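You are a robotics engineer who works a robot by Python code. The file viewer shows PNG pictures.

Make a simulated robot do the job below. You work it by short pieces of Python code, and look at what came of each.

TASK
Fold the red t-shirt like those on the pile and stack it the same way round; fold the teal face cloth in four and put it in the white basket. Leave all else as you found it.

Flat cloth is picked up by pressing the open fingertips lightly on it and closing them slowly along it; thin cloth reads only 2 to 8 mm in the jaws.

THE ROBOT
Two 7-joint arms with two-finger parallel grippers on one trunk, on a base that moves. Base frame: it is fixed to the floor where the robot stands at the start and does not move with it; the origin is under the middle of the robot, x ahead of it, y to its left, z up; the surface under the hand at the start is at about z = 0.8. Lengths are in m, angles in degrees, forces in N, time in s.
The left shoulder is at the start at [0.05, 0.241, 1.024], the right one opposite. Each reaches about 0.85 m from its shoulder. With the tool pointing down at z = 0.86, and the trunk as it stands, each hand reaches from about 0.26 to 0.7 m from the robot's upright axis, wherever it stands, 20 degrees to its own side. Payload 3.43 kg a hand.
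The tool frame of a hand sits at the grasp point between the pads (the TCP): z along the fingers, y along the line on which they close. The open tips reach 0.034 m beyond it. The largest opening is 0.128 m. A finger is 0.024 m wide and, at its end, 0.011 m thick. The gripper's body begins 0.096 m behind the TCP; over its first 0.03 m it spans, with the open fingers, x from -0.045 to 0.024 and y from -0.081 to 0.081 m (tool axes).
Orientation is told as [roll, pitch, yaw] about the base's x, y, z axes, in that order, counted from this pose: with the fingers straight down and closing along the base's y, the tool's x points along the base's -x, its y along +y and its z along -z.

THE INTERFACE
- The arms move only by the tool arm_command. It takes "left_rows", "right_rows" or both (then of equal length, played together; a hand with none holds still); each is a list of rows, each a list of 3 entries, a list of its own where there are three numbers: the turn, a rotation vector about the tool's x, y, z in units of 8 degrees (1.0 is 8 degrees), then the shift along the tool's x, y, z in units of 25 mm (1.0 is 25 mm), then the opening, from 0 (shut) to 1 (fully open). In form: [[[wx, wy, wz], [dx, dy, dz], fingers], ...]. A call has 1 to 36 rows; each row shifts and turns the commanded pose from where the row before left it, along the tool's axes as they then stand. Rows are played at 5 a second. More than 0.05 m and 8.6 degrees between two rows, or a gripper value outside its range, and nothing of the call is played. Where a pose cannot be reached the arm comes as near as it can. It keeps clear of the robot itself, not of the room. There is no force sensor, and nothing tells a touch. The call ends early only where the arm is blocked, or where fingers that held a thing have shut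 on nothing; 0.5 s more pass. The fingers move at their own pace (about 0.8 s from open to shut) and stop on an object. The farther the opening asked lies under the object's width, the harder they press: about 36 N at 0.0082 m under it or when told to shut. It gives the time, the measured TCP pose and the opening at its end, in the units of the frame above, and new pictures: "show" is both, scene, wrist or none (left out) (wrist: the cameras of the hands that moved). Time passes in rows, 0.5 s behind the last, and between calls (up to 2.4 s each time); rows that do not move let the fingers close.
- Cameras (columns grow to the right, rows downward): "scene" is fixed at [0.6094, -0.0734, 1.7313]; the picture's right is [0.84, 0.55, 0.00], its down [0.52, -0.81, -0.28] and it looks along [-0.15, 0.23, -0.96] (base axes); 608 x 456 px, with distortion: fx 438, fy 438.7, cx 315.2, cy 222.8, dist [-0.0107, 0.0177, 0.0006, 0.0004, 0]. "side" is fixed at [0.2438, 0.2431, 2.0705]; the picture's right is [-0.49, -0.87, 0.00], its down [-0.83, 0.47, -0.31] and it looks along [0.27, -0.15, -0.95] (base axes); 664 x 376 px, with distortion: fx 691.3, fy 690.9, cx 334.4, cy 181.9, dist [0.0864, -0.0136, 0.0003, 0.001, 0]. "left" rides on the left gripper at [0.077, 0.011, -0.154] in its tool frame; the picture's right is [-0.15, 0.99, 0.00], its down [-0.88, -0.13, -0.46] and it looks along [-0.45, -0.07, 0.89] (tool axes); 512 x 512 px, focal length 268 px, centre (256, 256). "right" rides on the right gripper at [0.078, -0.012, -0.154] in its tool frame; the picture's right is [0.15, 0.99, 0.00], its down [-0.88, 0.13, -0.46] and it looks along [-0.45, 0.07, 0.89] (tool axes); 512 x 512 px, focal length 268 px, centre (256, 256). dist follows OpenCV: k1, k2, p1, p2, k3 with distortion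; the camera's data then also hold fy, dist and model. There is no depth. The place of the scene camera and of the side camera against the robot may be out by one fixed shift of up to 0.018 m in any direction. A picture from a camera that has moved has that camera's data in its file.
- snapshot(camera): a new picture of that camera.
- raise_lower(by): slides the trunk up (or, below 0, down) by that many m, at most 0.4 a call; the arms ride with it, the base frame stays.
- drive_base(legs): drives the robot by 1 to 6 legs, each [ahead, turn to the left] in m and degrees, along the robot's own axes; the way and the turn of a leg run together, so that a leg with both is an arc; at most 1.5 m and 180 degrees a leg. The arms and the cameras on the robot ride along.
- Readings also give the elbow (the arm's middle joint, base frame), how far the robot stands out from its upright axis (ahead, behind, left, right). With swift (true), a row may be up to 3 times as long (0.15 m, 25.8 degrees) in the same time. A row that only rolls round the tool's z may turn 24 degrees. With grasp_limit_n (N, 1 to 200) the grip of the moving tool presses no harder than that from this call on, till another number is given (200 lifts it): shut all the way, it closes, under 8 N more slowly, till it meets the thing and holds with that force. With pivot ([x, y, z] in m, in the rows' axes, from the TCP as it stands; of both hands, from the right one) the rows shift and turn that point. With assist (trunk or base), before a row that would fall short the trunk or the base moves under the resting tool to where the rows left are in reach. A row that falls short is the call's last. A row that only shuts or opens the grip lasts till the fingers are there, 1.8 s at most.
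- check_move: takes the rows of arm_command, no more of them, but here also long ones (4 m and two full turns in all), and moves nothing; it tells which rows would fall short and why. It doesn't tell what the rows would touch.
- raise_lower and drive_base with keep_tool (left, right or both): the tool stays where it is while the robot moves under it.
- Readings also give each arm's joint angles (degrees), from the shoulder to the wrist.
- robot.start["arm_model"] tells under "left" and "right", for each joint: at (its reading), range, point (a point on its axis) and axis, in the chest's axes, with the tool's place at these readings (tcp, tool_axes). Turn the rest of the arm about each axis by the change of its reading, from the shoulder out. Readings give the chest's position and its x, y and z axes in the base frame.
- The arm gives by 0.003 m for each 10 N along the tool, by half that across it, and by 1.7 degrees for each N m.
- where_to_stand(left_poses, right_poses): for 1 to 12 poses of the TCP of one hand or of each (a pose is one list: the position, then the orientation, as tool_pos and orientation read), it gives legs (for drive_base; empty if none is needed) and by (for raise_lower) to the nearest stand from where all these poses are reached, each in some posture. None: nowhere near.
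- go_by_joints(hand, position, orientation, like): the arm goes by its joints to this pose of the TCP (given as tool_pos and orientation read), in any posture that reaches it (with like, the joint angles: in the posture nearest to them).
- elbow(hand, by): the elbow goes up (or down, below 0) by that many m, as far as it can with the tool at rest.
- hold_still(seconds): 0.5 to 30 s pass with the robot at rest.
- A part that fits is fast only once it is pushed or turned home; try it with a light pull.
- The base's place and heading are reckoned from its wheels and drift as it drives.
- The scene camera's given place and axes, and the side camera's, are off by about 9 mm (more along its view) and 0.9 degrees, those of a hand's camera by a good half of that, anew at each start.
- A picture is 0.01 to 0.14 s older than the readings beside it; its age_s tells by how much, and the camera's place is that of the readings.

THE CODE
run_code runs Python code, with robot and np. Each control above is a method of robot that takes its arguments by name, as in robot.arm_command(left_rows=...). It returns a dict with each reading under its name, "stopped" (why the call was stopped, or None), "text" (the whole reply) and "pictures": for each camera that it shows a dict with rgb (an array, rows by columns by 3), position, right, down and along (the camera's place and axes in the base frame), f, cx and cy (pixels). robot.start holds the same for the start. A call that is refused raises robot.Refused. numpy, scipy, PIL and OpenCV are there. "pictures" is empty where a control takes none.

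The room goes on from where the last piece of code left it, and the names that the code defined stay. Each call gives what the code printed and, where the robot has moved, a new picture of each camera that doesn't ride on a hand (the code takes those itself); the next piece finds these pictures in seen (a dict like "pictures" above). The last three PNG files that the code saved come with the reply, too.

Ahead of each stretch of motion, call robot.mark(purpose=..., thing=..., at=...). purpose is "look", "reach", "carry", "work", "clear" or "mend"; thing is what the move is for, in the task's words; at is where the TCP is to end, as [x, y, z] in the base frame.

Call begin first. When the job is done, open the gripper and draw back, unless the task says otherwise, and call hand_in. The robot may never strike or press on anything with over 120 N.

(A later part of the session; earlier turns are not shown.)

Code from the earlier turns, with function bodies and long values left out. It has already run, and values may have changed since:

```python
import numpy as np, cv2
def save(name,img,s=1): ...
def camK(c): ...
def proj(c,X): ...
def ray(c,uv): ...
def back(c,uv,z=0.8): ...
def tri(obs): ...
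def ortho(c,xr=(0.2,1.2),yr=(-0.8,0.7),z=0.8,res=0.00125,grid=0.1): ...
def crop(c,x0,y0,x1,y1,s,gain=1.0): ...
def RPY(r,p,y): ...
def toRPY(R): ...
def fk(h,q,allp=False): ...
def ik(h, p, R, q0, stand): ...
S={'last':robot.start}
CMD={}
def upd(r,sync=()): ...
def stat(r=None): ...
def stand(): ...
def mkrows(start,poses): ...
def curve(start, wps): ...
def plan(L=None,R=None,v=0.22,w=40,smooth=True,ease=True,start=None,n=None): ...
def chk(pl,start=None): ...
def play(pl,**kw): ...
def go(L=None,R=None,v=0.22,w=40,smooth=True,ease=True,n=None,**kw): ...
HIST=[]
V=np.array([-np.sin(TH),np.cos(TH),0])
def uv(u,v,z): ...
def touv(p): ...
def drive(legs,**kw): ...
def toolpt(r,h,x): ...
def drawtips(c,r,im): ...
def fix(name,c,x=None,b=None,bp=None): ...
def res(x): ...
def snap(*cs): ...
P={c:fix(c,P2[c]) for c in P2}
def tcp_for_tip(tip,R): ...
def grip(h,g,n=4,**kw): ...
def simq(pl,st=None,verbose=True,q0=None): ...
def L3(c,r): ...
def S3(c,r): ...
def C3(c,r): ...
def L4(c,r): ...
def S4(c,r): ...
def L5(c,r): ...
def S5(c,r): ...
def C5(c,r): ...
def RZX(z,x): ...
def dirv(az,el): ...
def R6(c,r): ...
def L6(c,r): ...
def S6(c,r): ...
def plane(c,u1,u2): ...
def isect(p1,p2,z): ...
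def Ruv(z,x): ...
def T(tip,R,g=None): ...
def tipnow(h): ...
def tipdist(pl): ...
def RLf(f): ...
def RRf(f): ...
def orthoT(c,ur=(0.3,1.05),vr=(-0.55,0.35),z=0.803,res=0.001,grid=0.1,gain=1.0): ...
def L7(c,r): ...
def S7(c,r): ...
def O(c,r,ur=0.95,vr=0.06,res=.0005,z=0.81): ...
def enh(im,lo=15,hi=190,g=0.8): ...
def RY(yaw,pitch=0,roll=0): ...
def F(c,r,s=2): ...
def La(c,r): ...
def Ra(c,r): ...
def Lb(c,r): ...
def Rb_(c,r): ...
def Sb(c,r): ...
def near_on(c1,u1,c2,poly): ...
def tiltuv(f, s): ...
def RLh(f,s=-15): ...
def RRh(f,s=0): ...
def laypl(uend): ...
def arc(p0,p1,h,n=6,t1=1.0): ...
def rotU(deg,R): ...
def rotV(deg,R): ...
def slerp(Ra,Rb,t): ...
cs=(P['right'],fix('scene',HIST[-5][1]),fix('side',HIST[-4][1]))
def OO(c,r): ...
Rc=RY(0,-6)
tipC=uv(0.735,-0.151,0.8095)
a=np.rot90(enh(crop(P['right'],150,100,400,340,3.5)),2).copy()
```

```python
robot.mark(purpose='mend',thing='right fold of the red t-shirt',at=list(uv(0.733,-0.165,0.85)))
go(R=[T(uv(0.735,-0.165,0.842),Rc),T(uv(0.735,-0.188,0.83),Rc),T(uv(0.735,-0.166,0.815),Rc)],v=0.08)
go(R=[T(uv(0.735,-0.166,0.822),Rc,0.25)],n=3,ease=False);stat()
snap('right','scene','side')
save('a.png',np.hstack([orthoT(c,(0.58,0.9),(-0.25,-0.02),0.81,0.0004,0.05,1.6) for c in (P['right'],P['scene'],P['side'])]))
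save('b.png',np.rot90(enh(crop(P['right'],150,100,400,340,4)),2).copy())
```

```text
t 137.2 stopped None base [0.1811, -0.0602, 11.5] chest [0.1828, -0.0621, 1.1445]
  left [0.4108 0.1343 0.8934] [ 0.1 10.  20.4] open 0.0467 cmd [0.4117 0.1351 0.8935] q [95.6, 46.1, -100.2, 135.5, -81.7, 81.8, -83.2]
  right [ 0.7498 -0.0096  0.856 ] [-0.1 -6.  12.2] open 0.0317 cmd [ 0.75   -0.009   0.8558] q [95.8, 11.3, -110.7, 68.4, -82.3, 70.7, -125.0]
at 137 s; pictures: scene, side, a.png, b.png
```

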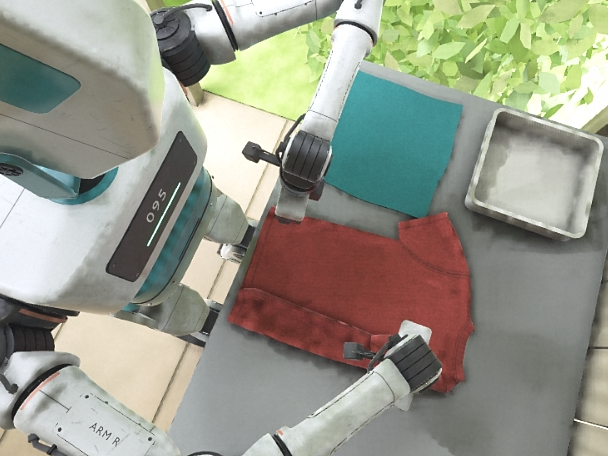

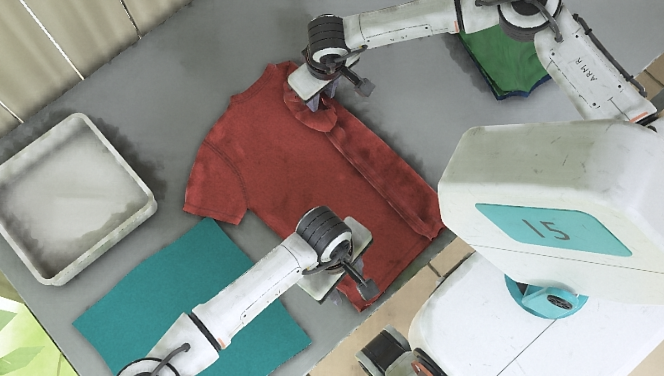

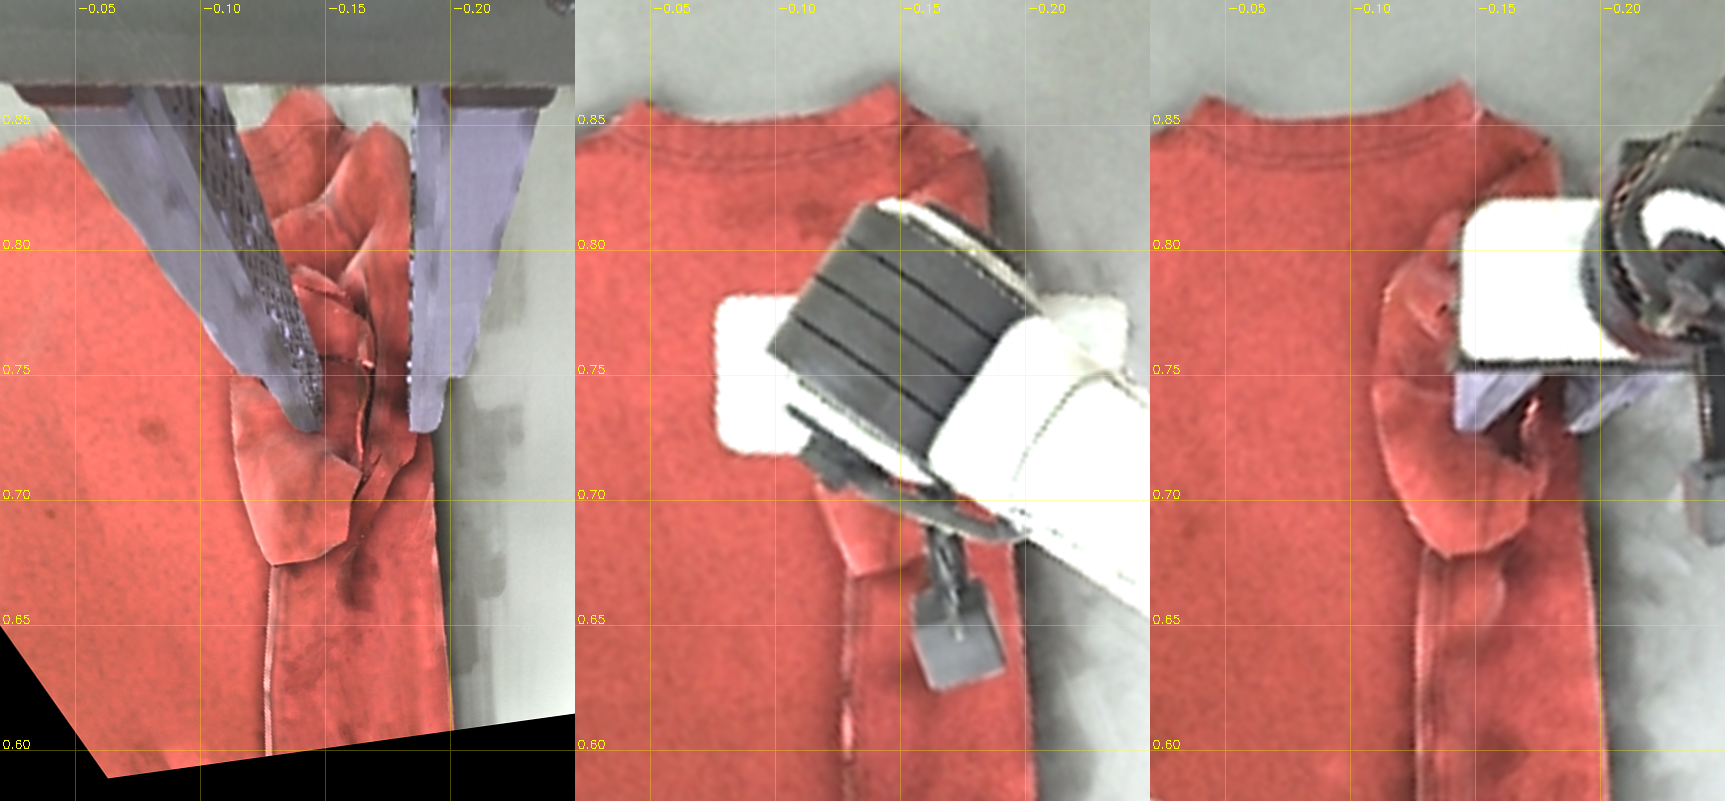

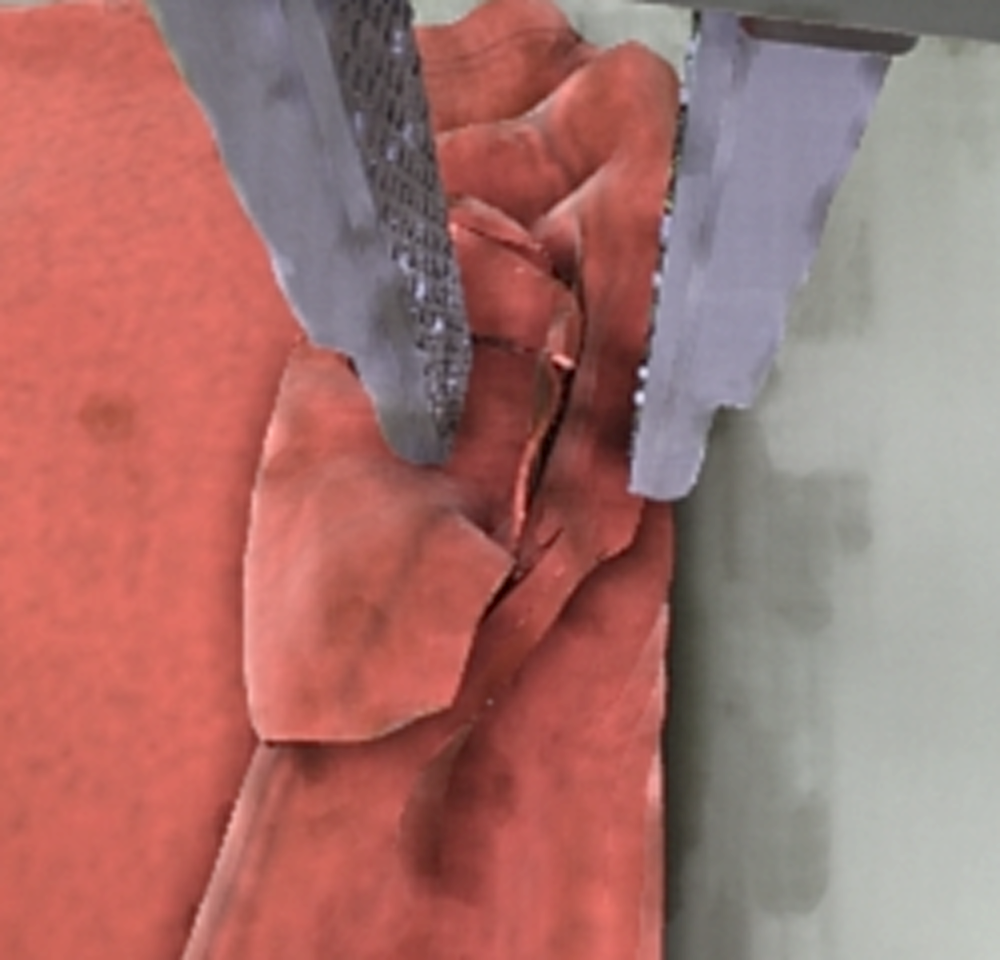

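```python
cs=(P['right'],P['side'])
def OO(c,r): return uv(0.9-r*.0004,-0.02-(c%575)*.0004,0.81)
for n,pts in (('a',((361,473),(1532,468))),('b',((347,540),(1526,533))),('c',((272,564),(1452,556))),('left',((232,440),(1382,440))),('pleat',((350,600),(1503,595))),('tab',((370,364),(1533,405)))):
    X,e=tri([(c,proj(c,OO(*p))) for c,p in zip(cs,pts)]);print(n,np.round(touv(X),4),np.round(e,4))
```

```text
a [ 0.7041 -0.1664  0.8317] [0.0013 0.0013]
b [ 0.6775 -0.1623  0.8391] [0.0002 0.0002]
c [ 0.6706 -0.1351  0.8325] [0.0002 0.0002]
left [ 0.7241 -0.1128  0.81  ] [0. 0.]
pleat [ 0.6601 -0.1602  0.8146] [0.0006 0.0006]
tab [ 0.7316 -0.1678  0.8398] [0.0047 0.0047]
at 137 s; pictures: none, as the robot has not moved
```

```python
tipC=uv(0.695,-0.156,0.8235)
robot.mark(purpose='mend',thing='right sleeve cuff of the red t-shirt',at=list(uv(0.71,-0.06,0.85)))
go(R=[T(uv(0.73,-0.165,0.848),Rc,0.27),T(uv(0.698,-0.157,0.848),Rc,0.28),T(tipC,Rc,0.28)],v=0.09)
snap('right');a=np.rot90(enh(crop(P['right'],170,120,360,320,3)),2).copy()
go(R=[(CMD['right'][0]+V*0.008,None,0.0)],n=4,ease=False);stat()
snap('right');b=np.rot90(enh(crop(P['right'],170,120,360,320,3)),2).copy()
if S['last']['right_opening']>0.001:
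    go(R=[T(uv(0.695,-0.125,0.846),rotU(-5,Rc))],v=0.1);stat()
snap('right');save('b.png',np.hstack([a,b,np.rot90(enh(crop(P['right'],170,120,360,320,3)),2)]).copy())
```

```text
t 140.8 stopped None base [0.1811, -0.0602, 11.5] chest [0.1828, -0.0621, 1.1445]
  left [0.4108 0.1343 0.8934] [ 0.1 10.  20.4] open 0.0467 cmd [0.4117 0.1351 0.8935] q [95.6, 46.1, -100.2, 135.5, -81.7, 81.8, -83.2]
  right [ 7.070e-01 -3.000e-04  8.575e-01] [-0.2 -6.1 12.1] open 0.0026 cmd [7.071e-01 2.000e-04 8.573e-01] q [97.4, 12.6, -110.8, 79.0, -84.6, 70.3, -115.5]
t 142.2 stopped None base [0.1811, -0.0602, 11.5] chest [0.1828, -0.0621, 1.1445]
  left [0.4109 0.1343 0.8934] [ 0.1 10.  20.4] open 0.0467 cmd [0.4117 0.1351 0.8935] q [95.6, 46.1, -100.2, 135.5, -81.7, 81.8, -83.2]
  right [0.7017 0.0249 0.8804] [-5.1 -5.9 12.5] open 0.0026 cmd [0.7017 0.0256 0.8797] q [99.4, 5.0, -110.1, 72.9, -82.6, 76.7, -114.8]
at 142 s; pictures: scene, side, b.png
```

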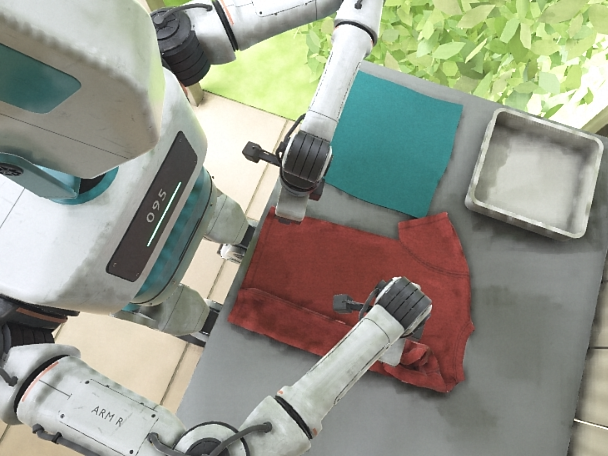

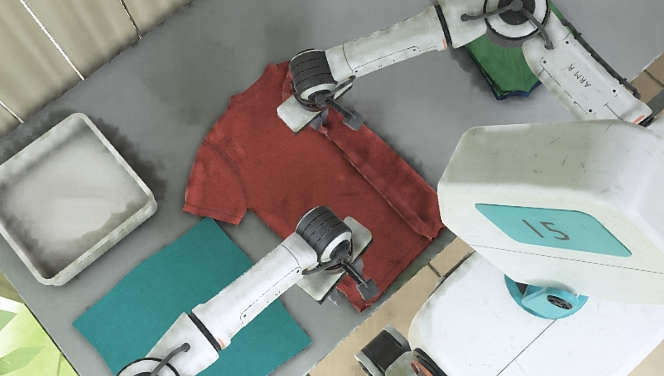

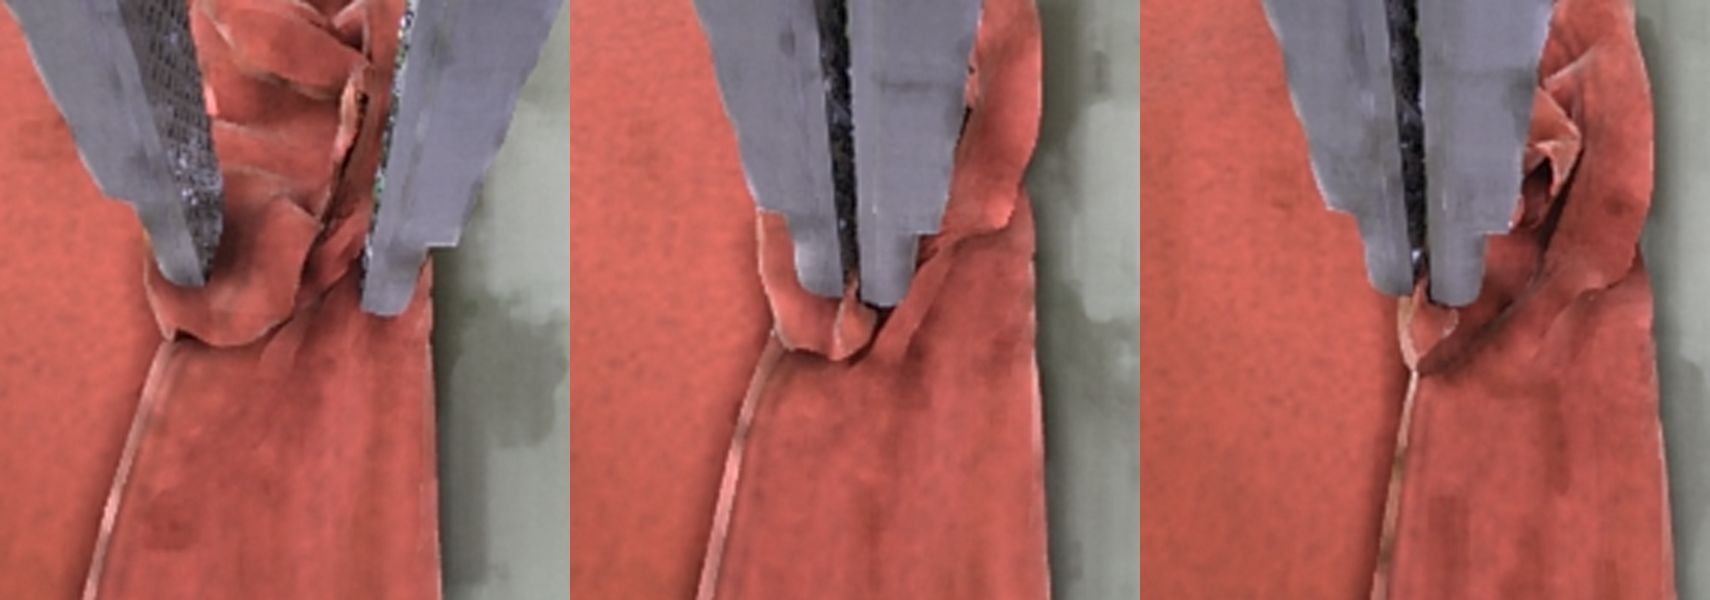

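```python
pl=plan(R=[T(uv(0.692,-0.095,0.843),rotU(-10,RY(0,-10))),T(uv(0.686,-0.074,0.826),rotU(-15,RY(0,-14)))],v=0.08);t=chk(pl);print(t)
if 'every row' in t:
    play(pl);stat()
    snap('right','scene','side')
    save('a.png',np.hstack([orthoT(c,(0.58,0.9),(-0.25,-0.02),0.81,0.0004,0.05,1.6) for c in (P['right'],P['scene'],P['side'])]))
    save('b.png',np.rot90(enh(crop(P['right'],100,100,400,340,4)),2).copy())
```

```text
every row is in reach
t 143.8 stopped None base [0.1811, -0.0602, 11.5] chest [0.1828, -0.0621, 1.1445]
  left [0.4108 0.1342 0.8935] [ 0.1 10.  20.4] open 0.0467 cmd [0.4117 0.1351 0.8935] q [95.6, 46.1, -100.2, 135.5, -81.7, 81.8, -83.2]
  right [0.6764 0.0775 0.8581] [-15.5 -13.8  15.9] open 0.0026 cmd [0.6764 0.0781 0.8579] q [98.4, -10.9, -115.4, 67.0, -89.4, 79.5, -105.2]
at 144 s; pictures: scene, side, a.png, b.png
```

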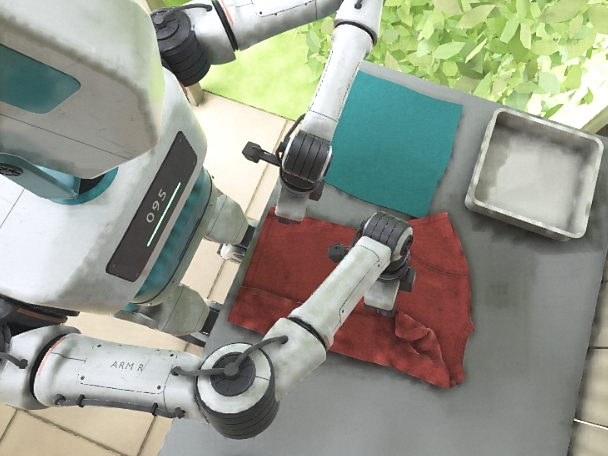

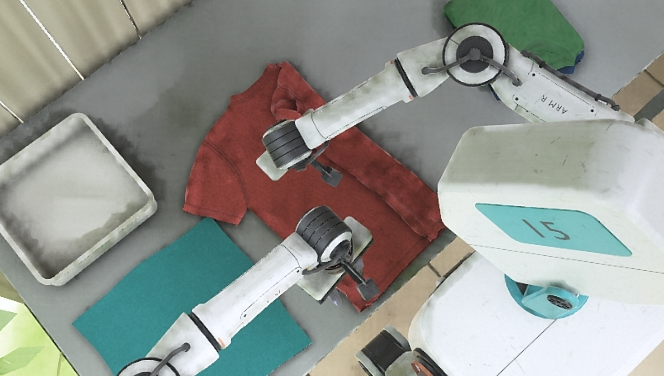

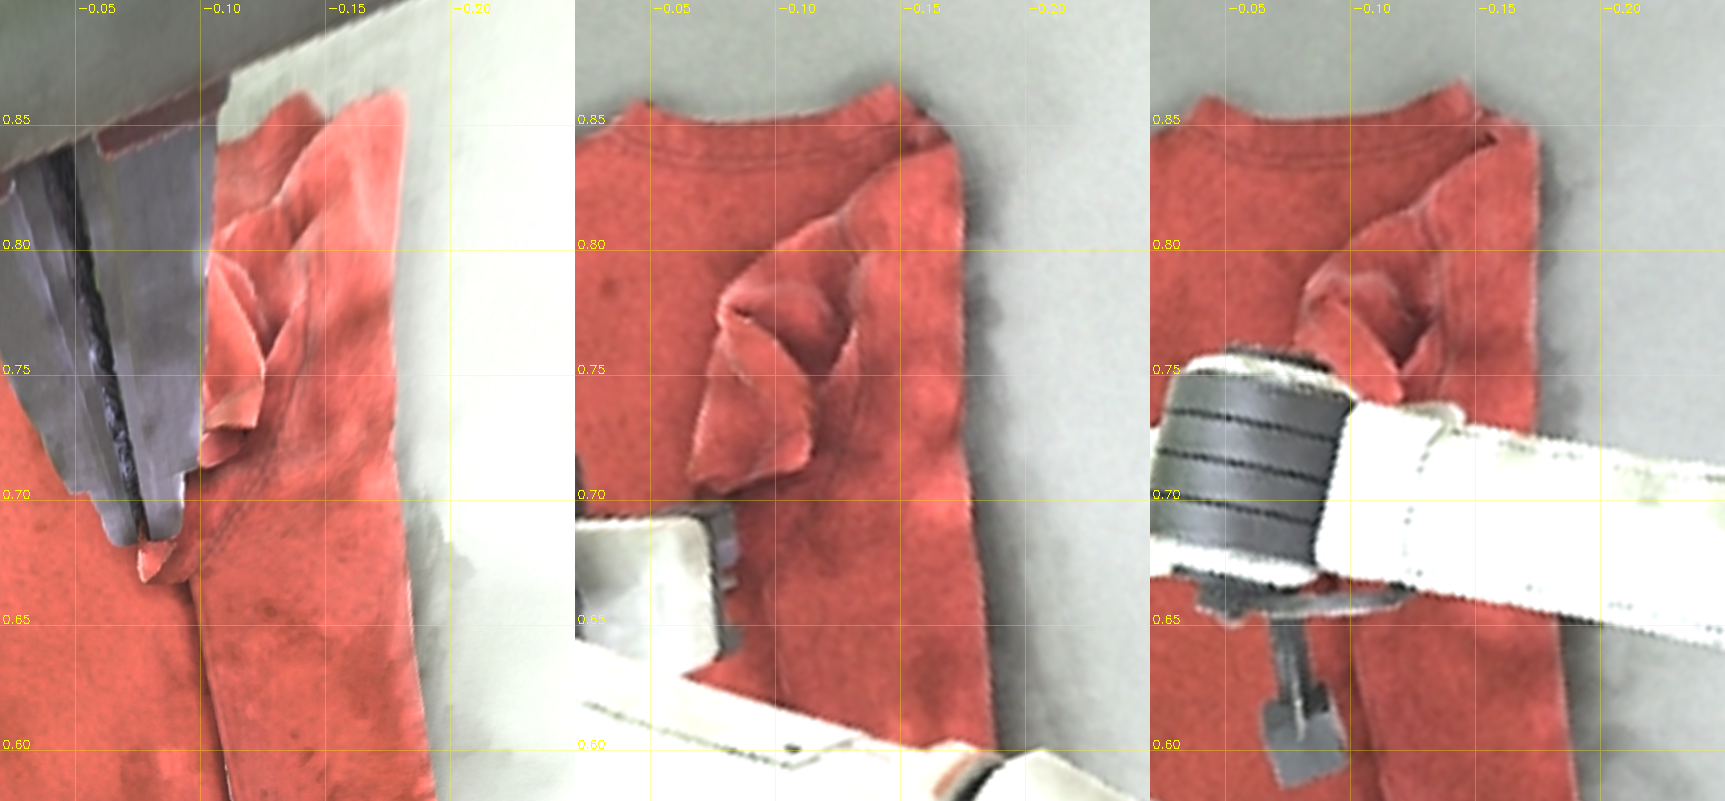

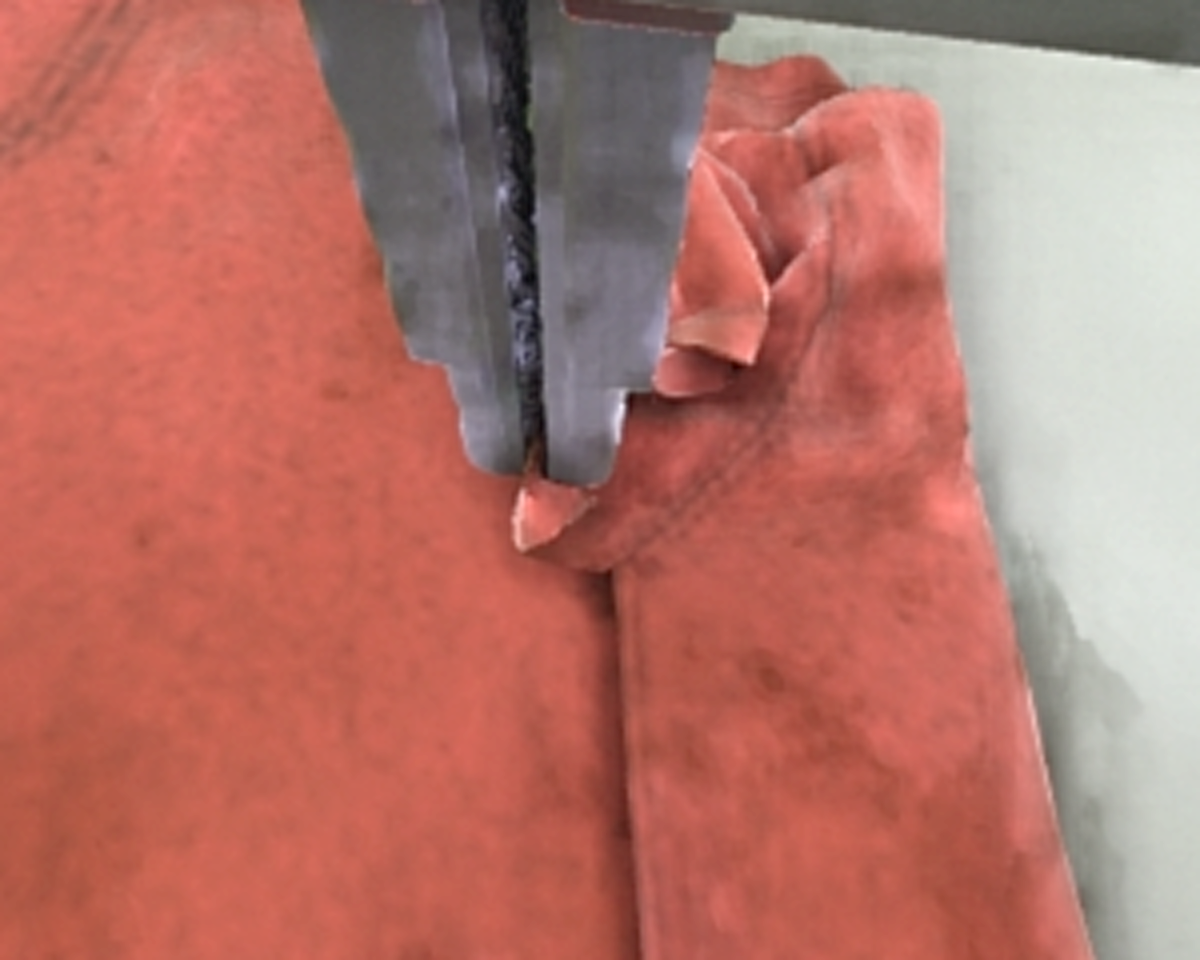

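```python
go(R=[T(uv(0.688,-0.105,0.852),rotU(-8,RY(0,-10))),T(uv(0.688,-0.135,0.852),RY(0,-8)),T(uv(0.686,-0.102,0.824),rotU(-10,RY(0,-10)))],v=0.09)
go(R=[T(uv(0.686,-0.100,0.83),CMD['right'][1],0.22)],n=3,ease=False)
go(R=[T(uv(0.686,-0.095,0.865),CMD['right'][1],0.25),T(uv(0.725,-0.125,0.88),RY(0,-8),0.3)],v=0.15);stat()
snap('right','scene','side')
save('a.png',np.hstack([orthoT(c,(0.58,0.9),(-0.25,-0.02),0.81,0.0004,0.05,1.6) for c in (P['right'],P['scene'],P['side'])]))
save('b.png',np.rot90(enh(crop(P['right'],150,100,400,340,4)),2).copy())
```

```text
t 148.3 stopped None base [0.1811, -0.0602, 11.5] chest [0.1828, -0.062, 1.1437]
  left [0.4108 0.1344 0.8934] [ 0.1 10.  20.4] open 0.0467 cmd [0.4117 0.1351 0.8935] q [95.7, 46.2, -100.1, 135.5, -81.5, 81.8, -83.2]
  right [0.7312 0.0284 0.9143] [-0.2 -8.  12.3] open 0.0387 cmd [0.7305 0.0288 0.9137] q [101.1, 7.6, -107.1, 70.1, -81.2, 75.5, -120.1]
at 148 s; pictures: scene, side, a.png, b.png
```

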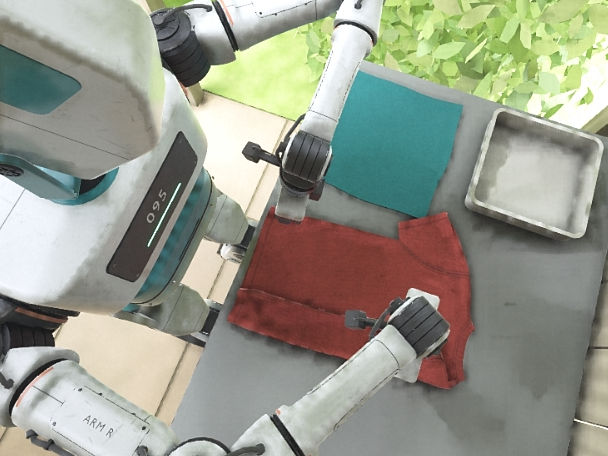

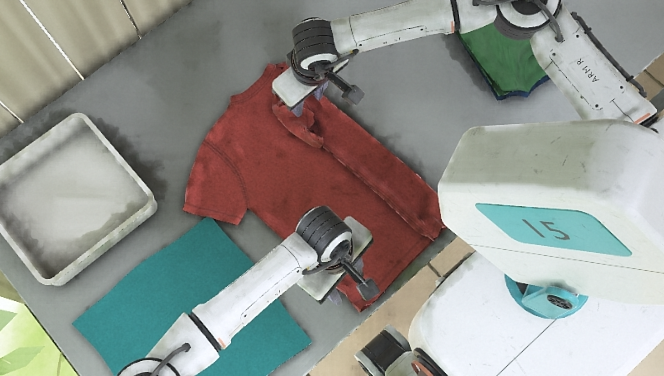

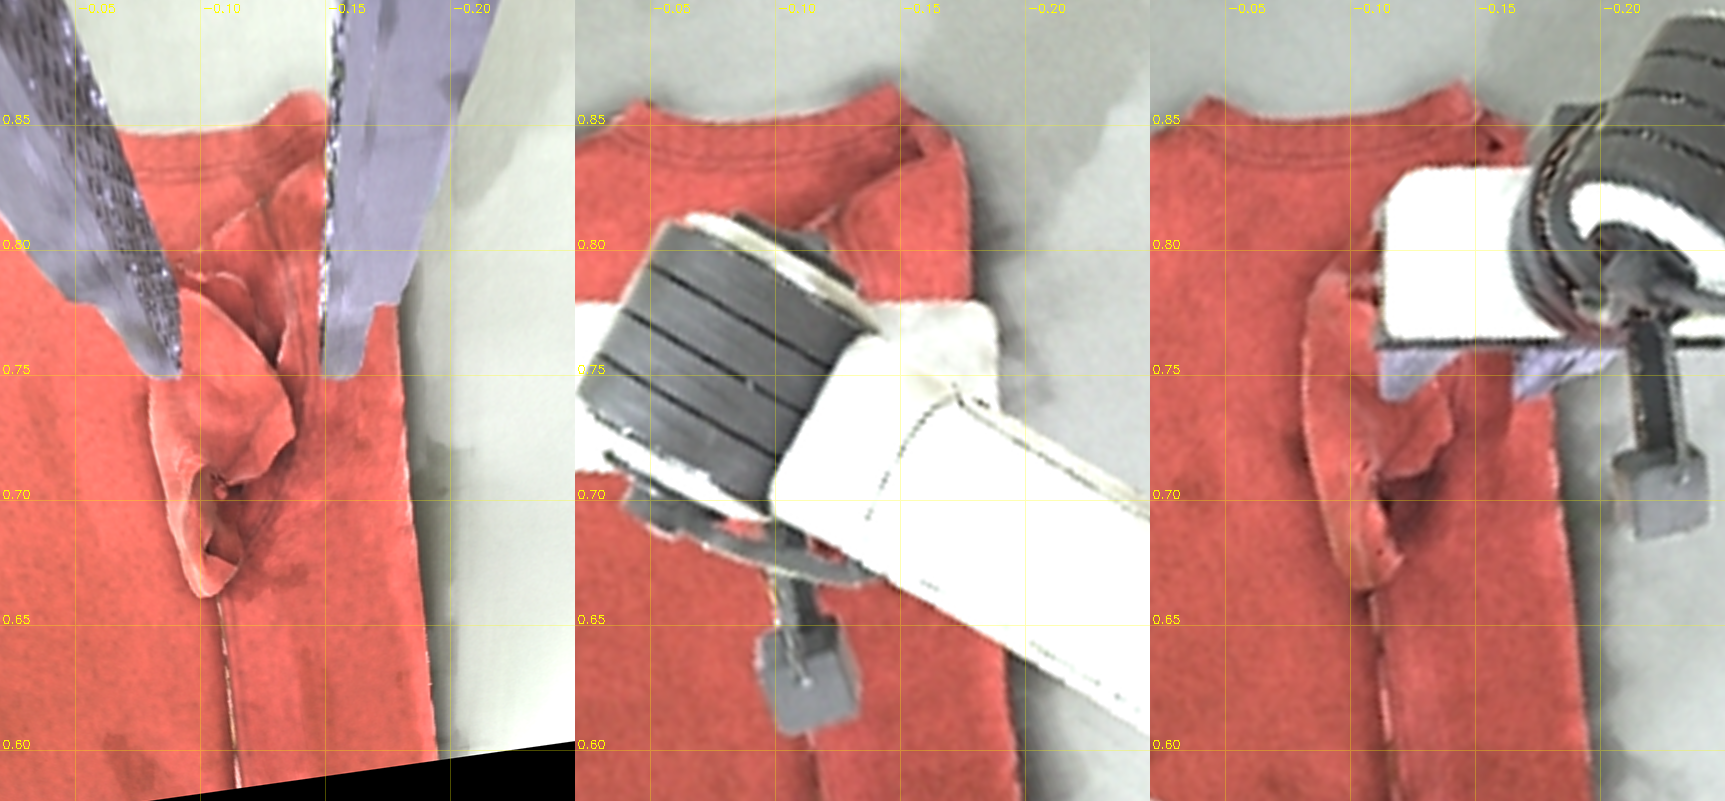

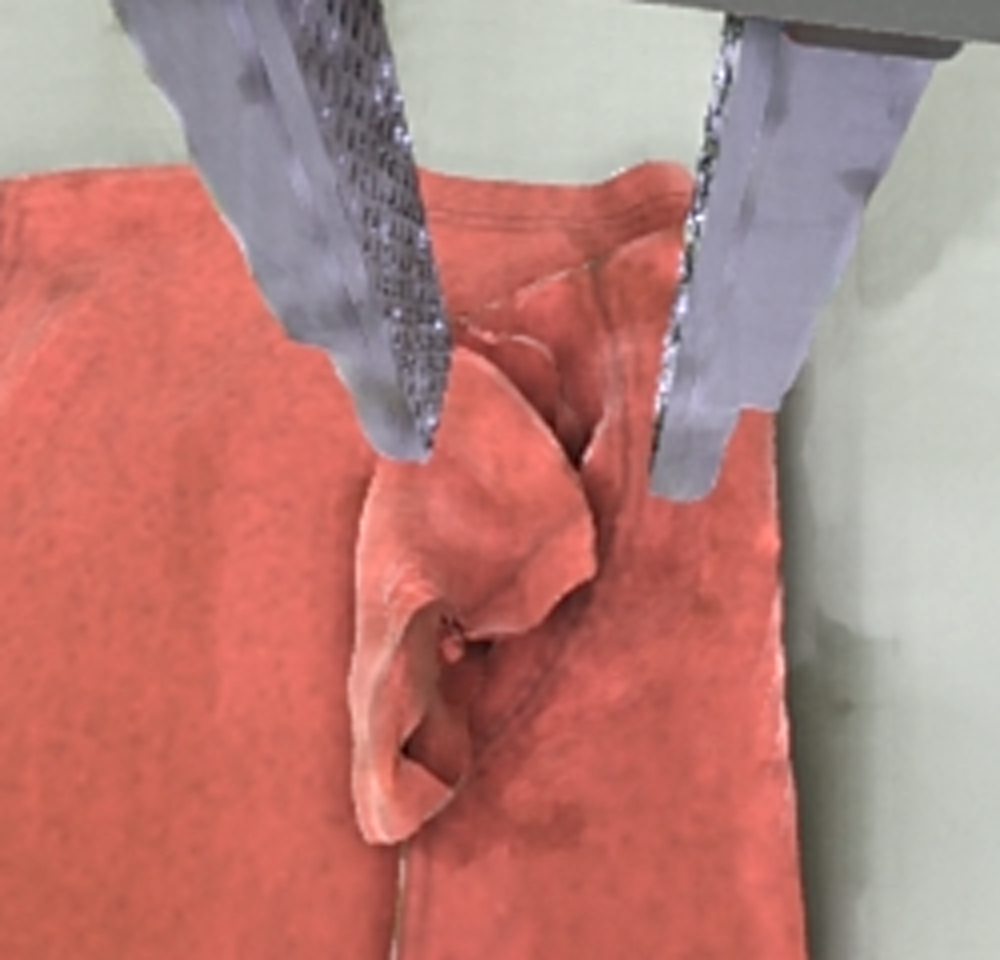

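```python
cs=(P['right'],P['side'])
for n,pts in (('tip',((294,437),(1452,432))),('c2',((262,475),(1430,468))),('lowcorner',((238,566),(1403,560))),('low',((205,598),(1368,590))),('arch',((205,466),(1368,462)))):
    X,e=tri([(c,proj(c,OO(*p))) for c,p in zip(cs,pts)]);print(n,np.round(touv(X),4),np.round(e,4))
```

```text
tip [ 0.7226 -0.1379  0.8197] [0.0013 0.0013]
c2 [ 0.7037 -0.1262  0.8325] [0.0015 0.0015]
lowcorner [ 0.6703 -0.117   0.8279] [0.0002 0.0002]
low [ 0.6592 -0.1041  0.8245] [0.0005 0.0005]
arch [ 0.7098 -0.1041  0.8232] [0.0009 0.0009]
at 148 s; pictures: none, as the robot has not moved
```

```python
tipC=uv(0.729,-0.128,0.8172)
go(R=[T(tipC+[0,0,0.02],Rc,0.28),T(tipC,Rc,0.28)],v=[0.15,0.06])
snap('right');a=np.rot90(enh(crop(P['right'],170,120,360,320,3)),2).copy()
go(R=[(CMD['right'][0]+V*0.008,None,0.0)],n=4,ease=False);stat()
snap('right');b=np.rot90(enh(crop(P['right'],170,120,360,320,3)),2).copy()
if S['last']['right_opening']>0.001:
    go(R=[T(uv(0.735,-0.125,0.86),Rc)],v=0.1);stat()
snap('right');save('b.png',np.hstack([a,b,np.rot90(enh(crop(P['right'],170,120,360,320,3)),2)]).copy())
```

```text
t 150.7 stopped None base [0.1811, -0.0602, 11.5] chest [0.1828, -0.062, 1.1437]
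  left [0.4109 0.1344 0.8934] [ 0.1 10.  20.4] open 0.0467 cmd [0.4117 0.1351 0.8935] q [95.7, 46.2, -100.1, 135.5, -81.5, 81.8, -83.2]
  right [0.7345 0.0339 0.8519] [ 0.  -6.1 12.3] open 0.0026 cmd [0.7345 0.0347 0.851 ] q [94.1, 4.8, -109.0, 64.1, -83.2, 71.9, -122.4]
t 151.9 stopped None base [0.1811, -0.0602, 11.5] chest [0.1827, -0.062, 1.1437]
  left [0.4108 0.1344 0.8934] [ 0.1 10.  20.4] open 0.0467 cmd [0.4117 0.1351 0.8935] q [95.7, 46.2, -100.1, 135.5, -81.5, 81.8, -83.2]
  right [0.7415 0.0299 0.8943] [ 0.  -6.1 12.3] open 0.0026 cmd [0.7414 0.0311 0.8938] q [98.4, 5.6, -107.9, 63.9, -79.9, 75.2, -124.3]
at 152 s; pictures: scene, side, b.png
```

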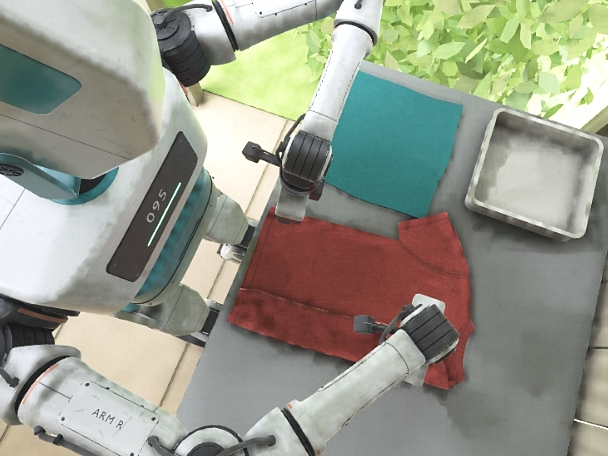

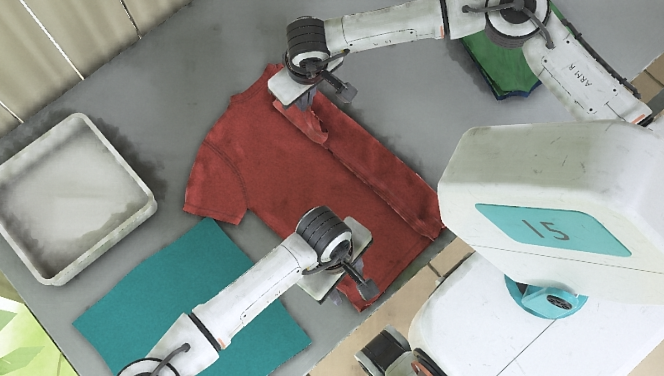

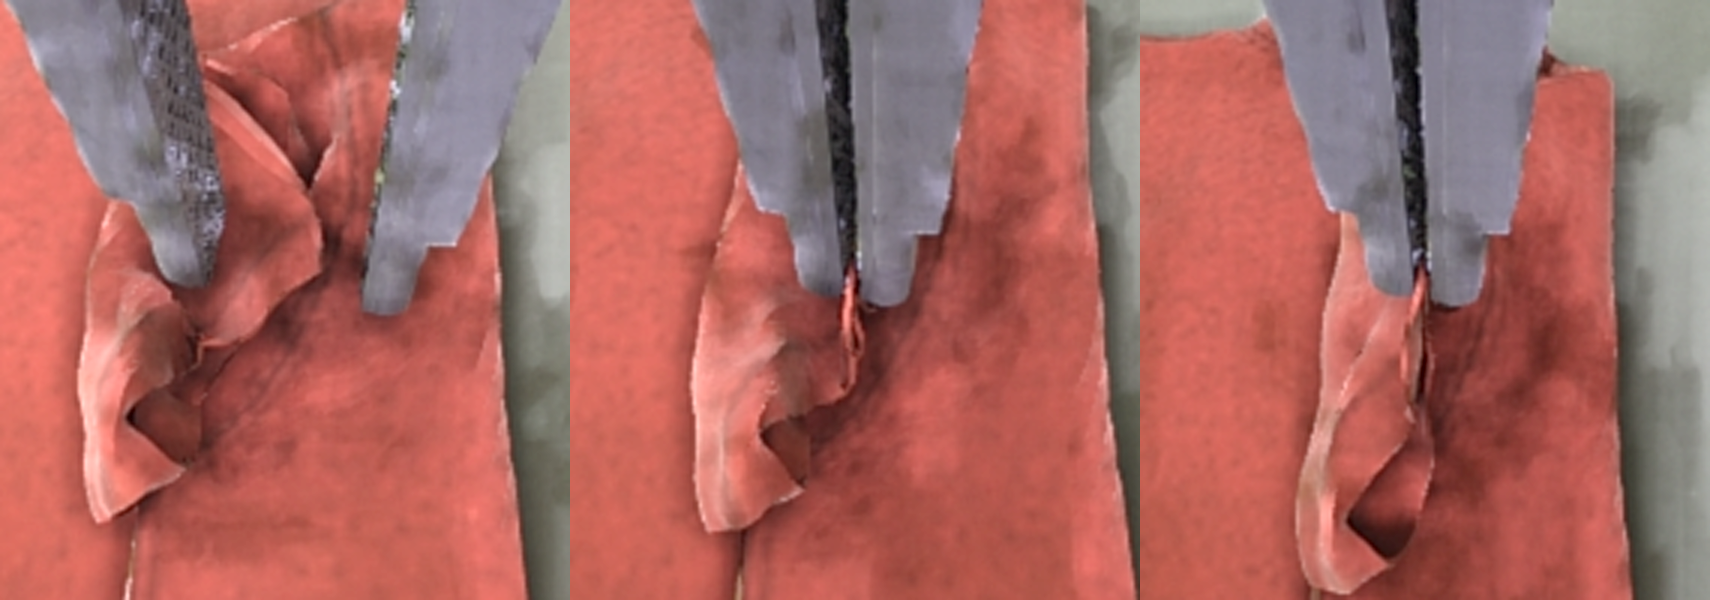

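```python
wR=[T(uv(0.75,-0.18,0.93),RY(0,-8,5)),T(uv(0.757,-0.232,0.948),RY(0,-10,5)),T(uv(0.755,-0.165,0.953),RY(0,-14,0)),T(uv(0.752,-0.10,0.922),RY(4,-20,-6)),T(uv(0.749,-0.062,0.872),RY(6,-24,-12)),T(uv(0.748,-0.049,0.824),RY(8,-27,-16))]
pl=plan(R=wR,v=0.13);t=chk(pl);print(t)
if 'every row' in t:
    play(pl);stat()
    snap('right','scene','side')
    save('a.png',np.hstack([orthoT(c,(0.35,0.9),(-0.25,0.2),0.81,0.0007,0.05,1.6) for c in (P['scene'],P['side'])]))
    save('b.png',np.rot90(enh(P['right']['rgb']),2).copy(),2)
```

```text
every row is in reach
t 156.0 stopped None base [0.1811, -0.0602, 11.5] chest [0.1828, -0.0621, 1.1439]
  left [0.4109 0.1343 0.8934] [ 0.1 10.  20.4] open 0.0467 cmd [0.4117 0.1351 0.8935] q [95.7, 46.2, -100.1, 135.5, -81.5, 81.8, -83.2]
  right [0.7251 0.1122 0.8534] [-16.2 -26.9  20.2] open 0.0026 cmd [0.7245 0.1126 0.8531] q [96.6, -15.4, -119.5, 61.3, -100.7, 72.1, -102.7]
at 156 s; pictures: scene, side, a.png, b.png
```

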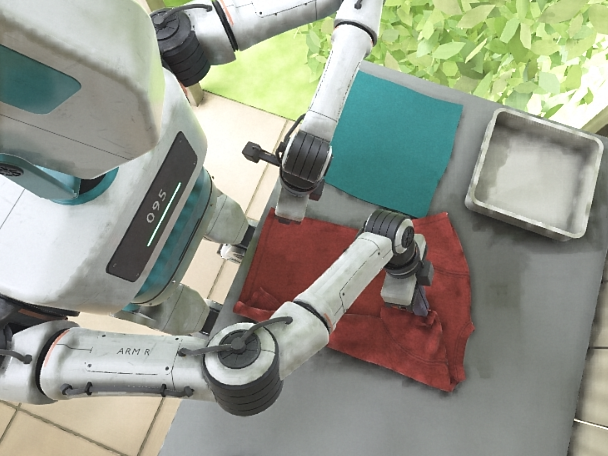

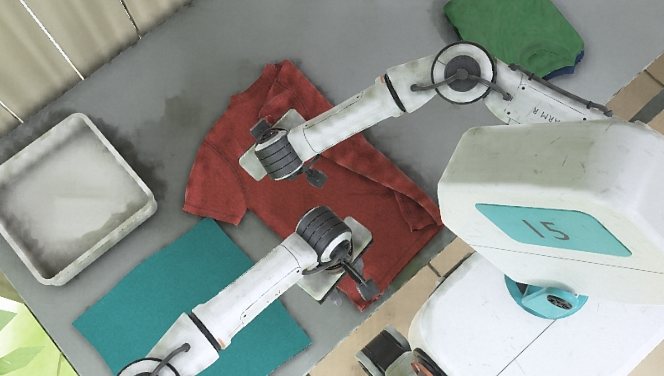

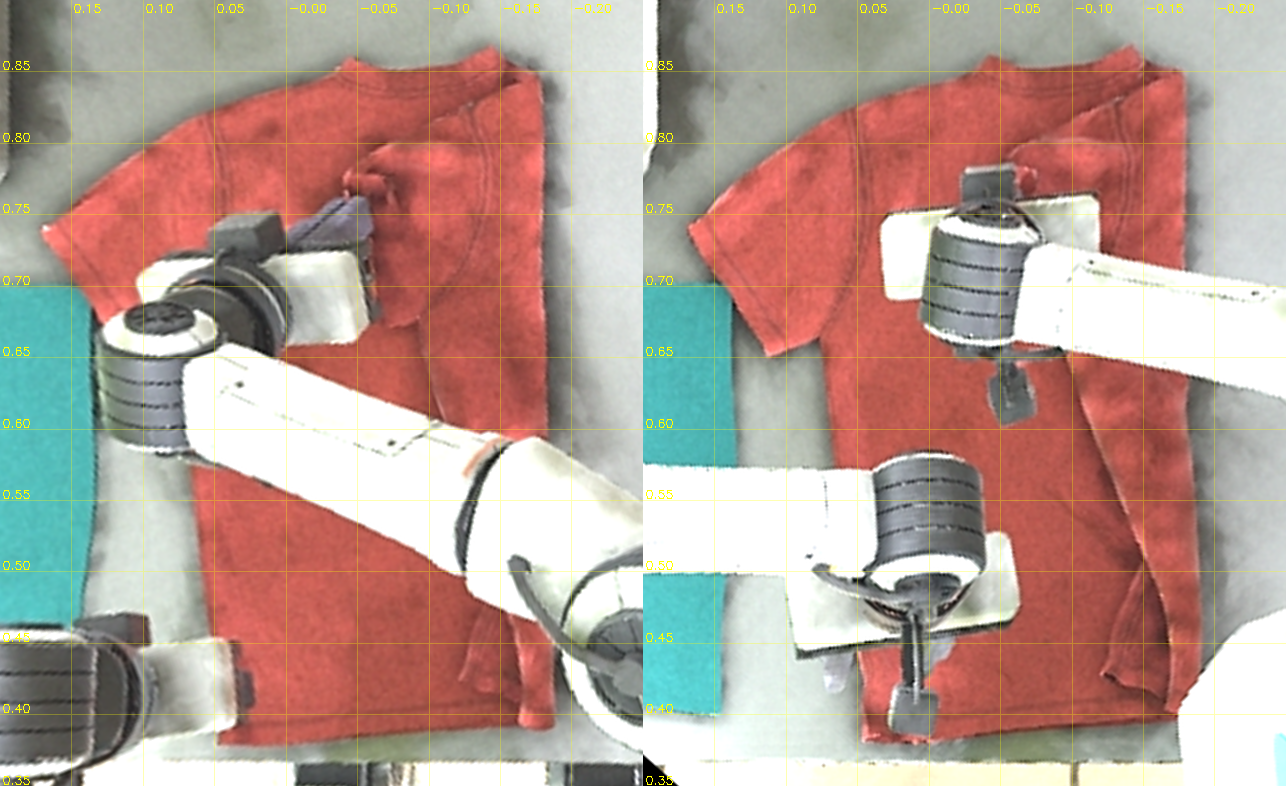

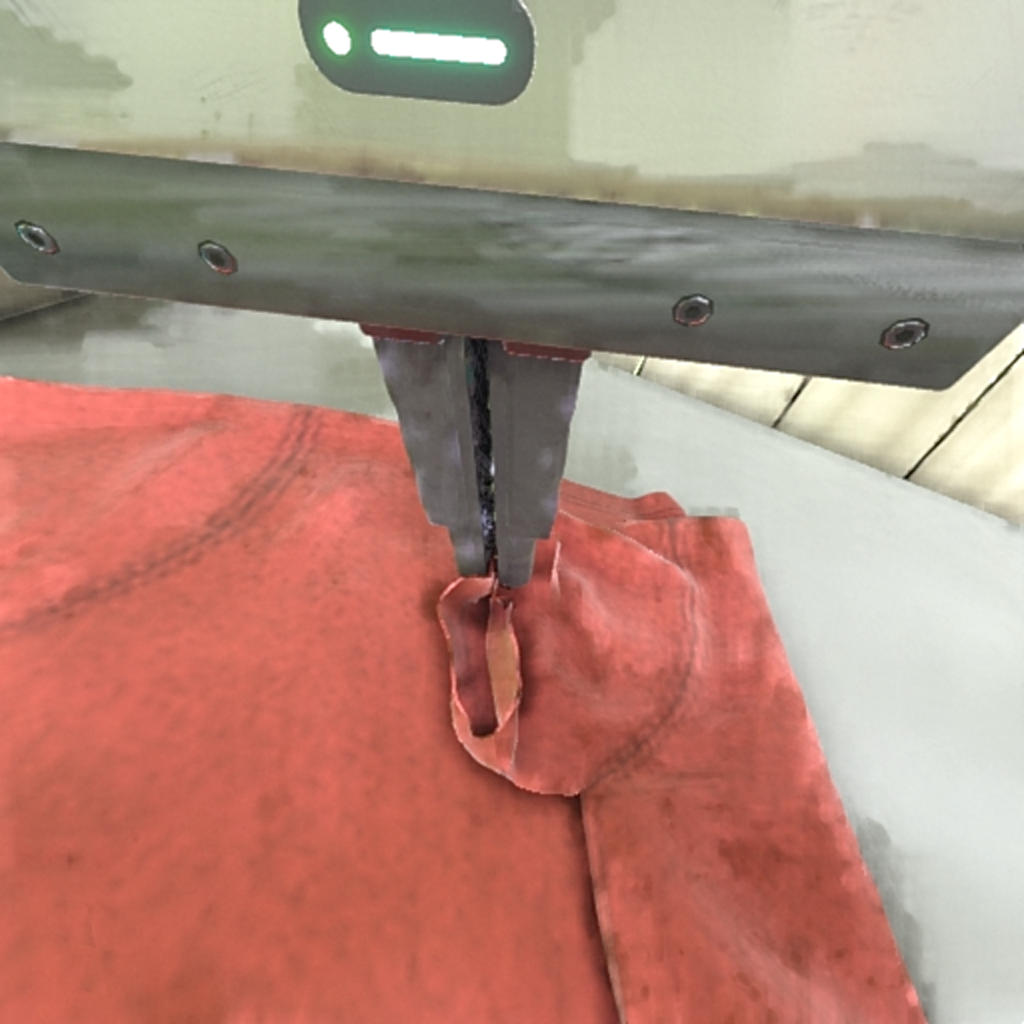

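```python
wR=[T(uv(0.75,-0.075,0.90),RY(4,-20,-8)),T(uv(0.757,-0.19,0.965),RY(0,-12,0)),T(uv(0.762,-0.30,0.925),RY(0,-10,8)),T(uv(0.765,-0.35,0.865),RY(0,-10,12)),T(uv(0.765,-0.362,0.815),RY(0,-10,15))]
wL=[T(uv(0.428,0.04,0.865),RY(8,10,0)),T(uv(0.428,0.02,0.87),RY(8,8,0)),T(uv(0.428,-0.05,0.875),RY(5,6,0)),T(uv(0.428,-0.11,0.875),RY(2,4,-3)),T(uv(0.428,-0.15,0.875),RY(0,3,-5))]
pl=plan(R=wR,L=wL,v=0.2);t=chk(pl);print(t)
if 'every row' in t:
    robot.mark(purpose='mend',thing='right side of the red t-shirt (open it flat)',at=list(pl['right'][-1][0]))
    play(pl);stat()
    snap('left','right','scene','side')
    save('a.png',np.hstack([orthoT(P['scene'],gain=1.3),orthoT(P['side'],gain=1.3)]))
    save('b.png',np.hstack([np.rot90(enh(P['left']['rgb']),2),np.rot90(enh(P['right']['rgb']),2)]).copy(),1.8)
```

```text
every row is in reach
t 159.2 stopped None base [0.1811, -0.0602, 11.5] chest [0.1828, -0.062, 1.1439]
  left [ 0.4508 -0.0547  0.9091] [-5.1  2.9 12.4] open 0.0467 cmd [ 0.451  -0.0537  0.9088] q [95.9, 7.7, -94.6, 118.0, -85.6, 78.2, -69.1]
  right [ 0.8202 -0.2045  0.8484] [ 14.6 -10.2  11.9] open 0.0026 cmd [ 0.8202 -0.2034  0.8473] q [88.1, 43.9, -100.4, 71.3, -78.0, 63.2, -157.7]
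at 159 s; pictures: scene, side, a.png, b.png
```

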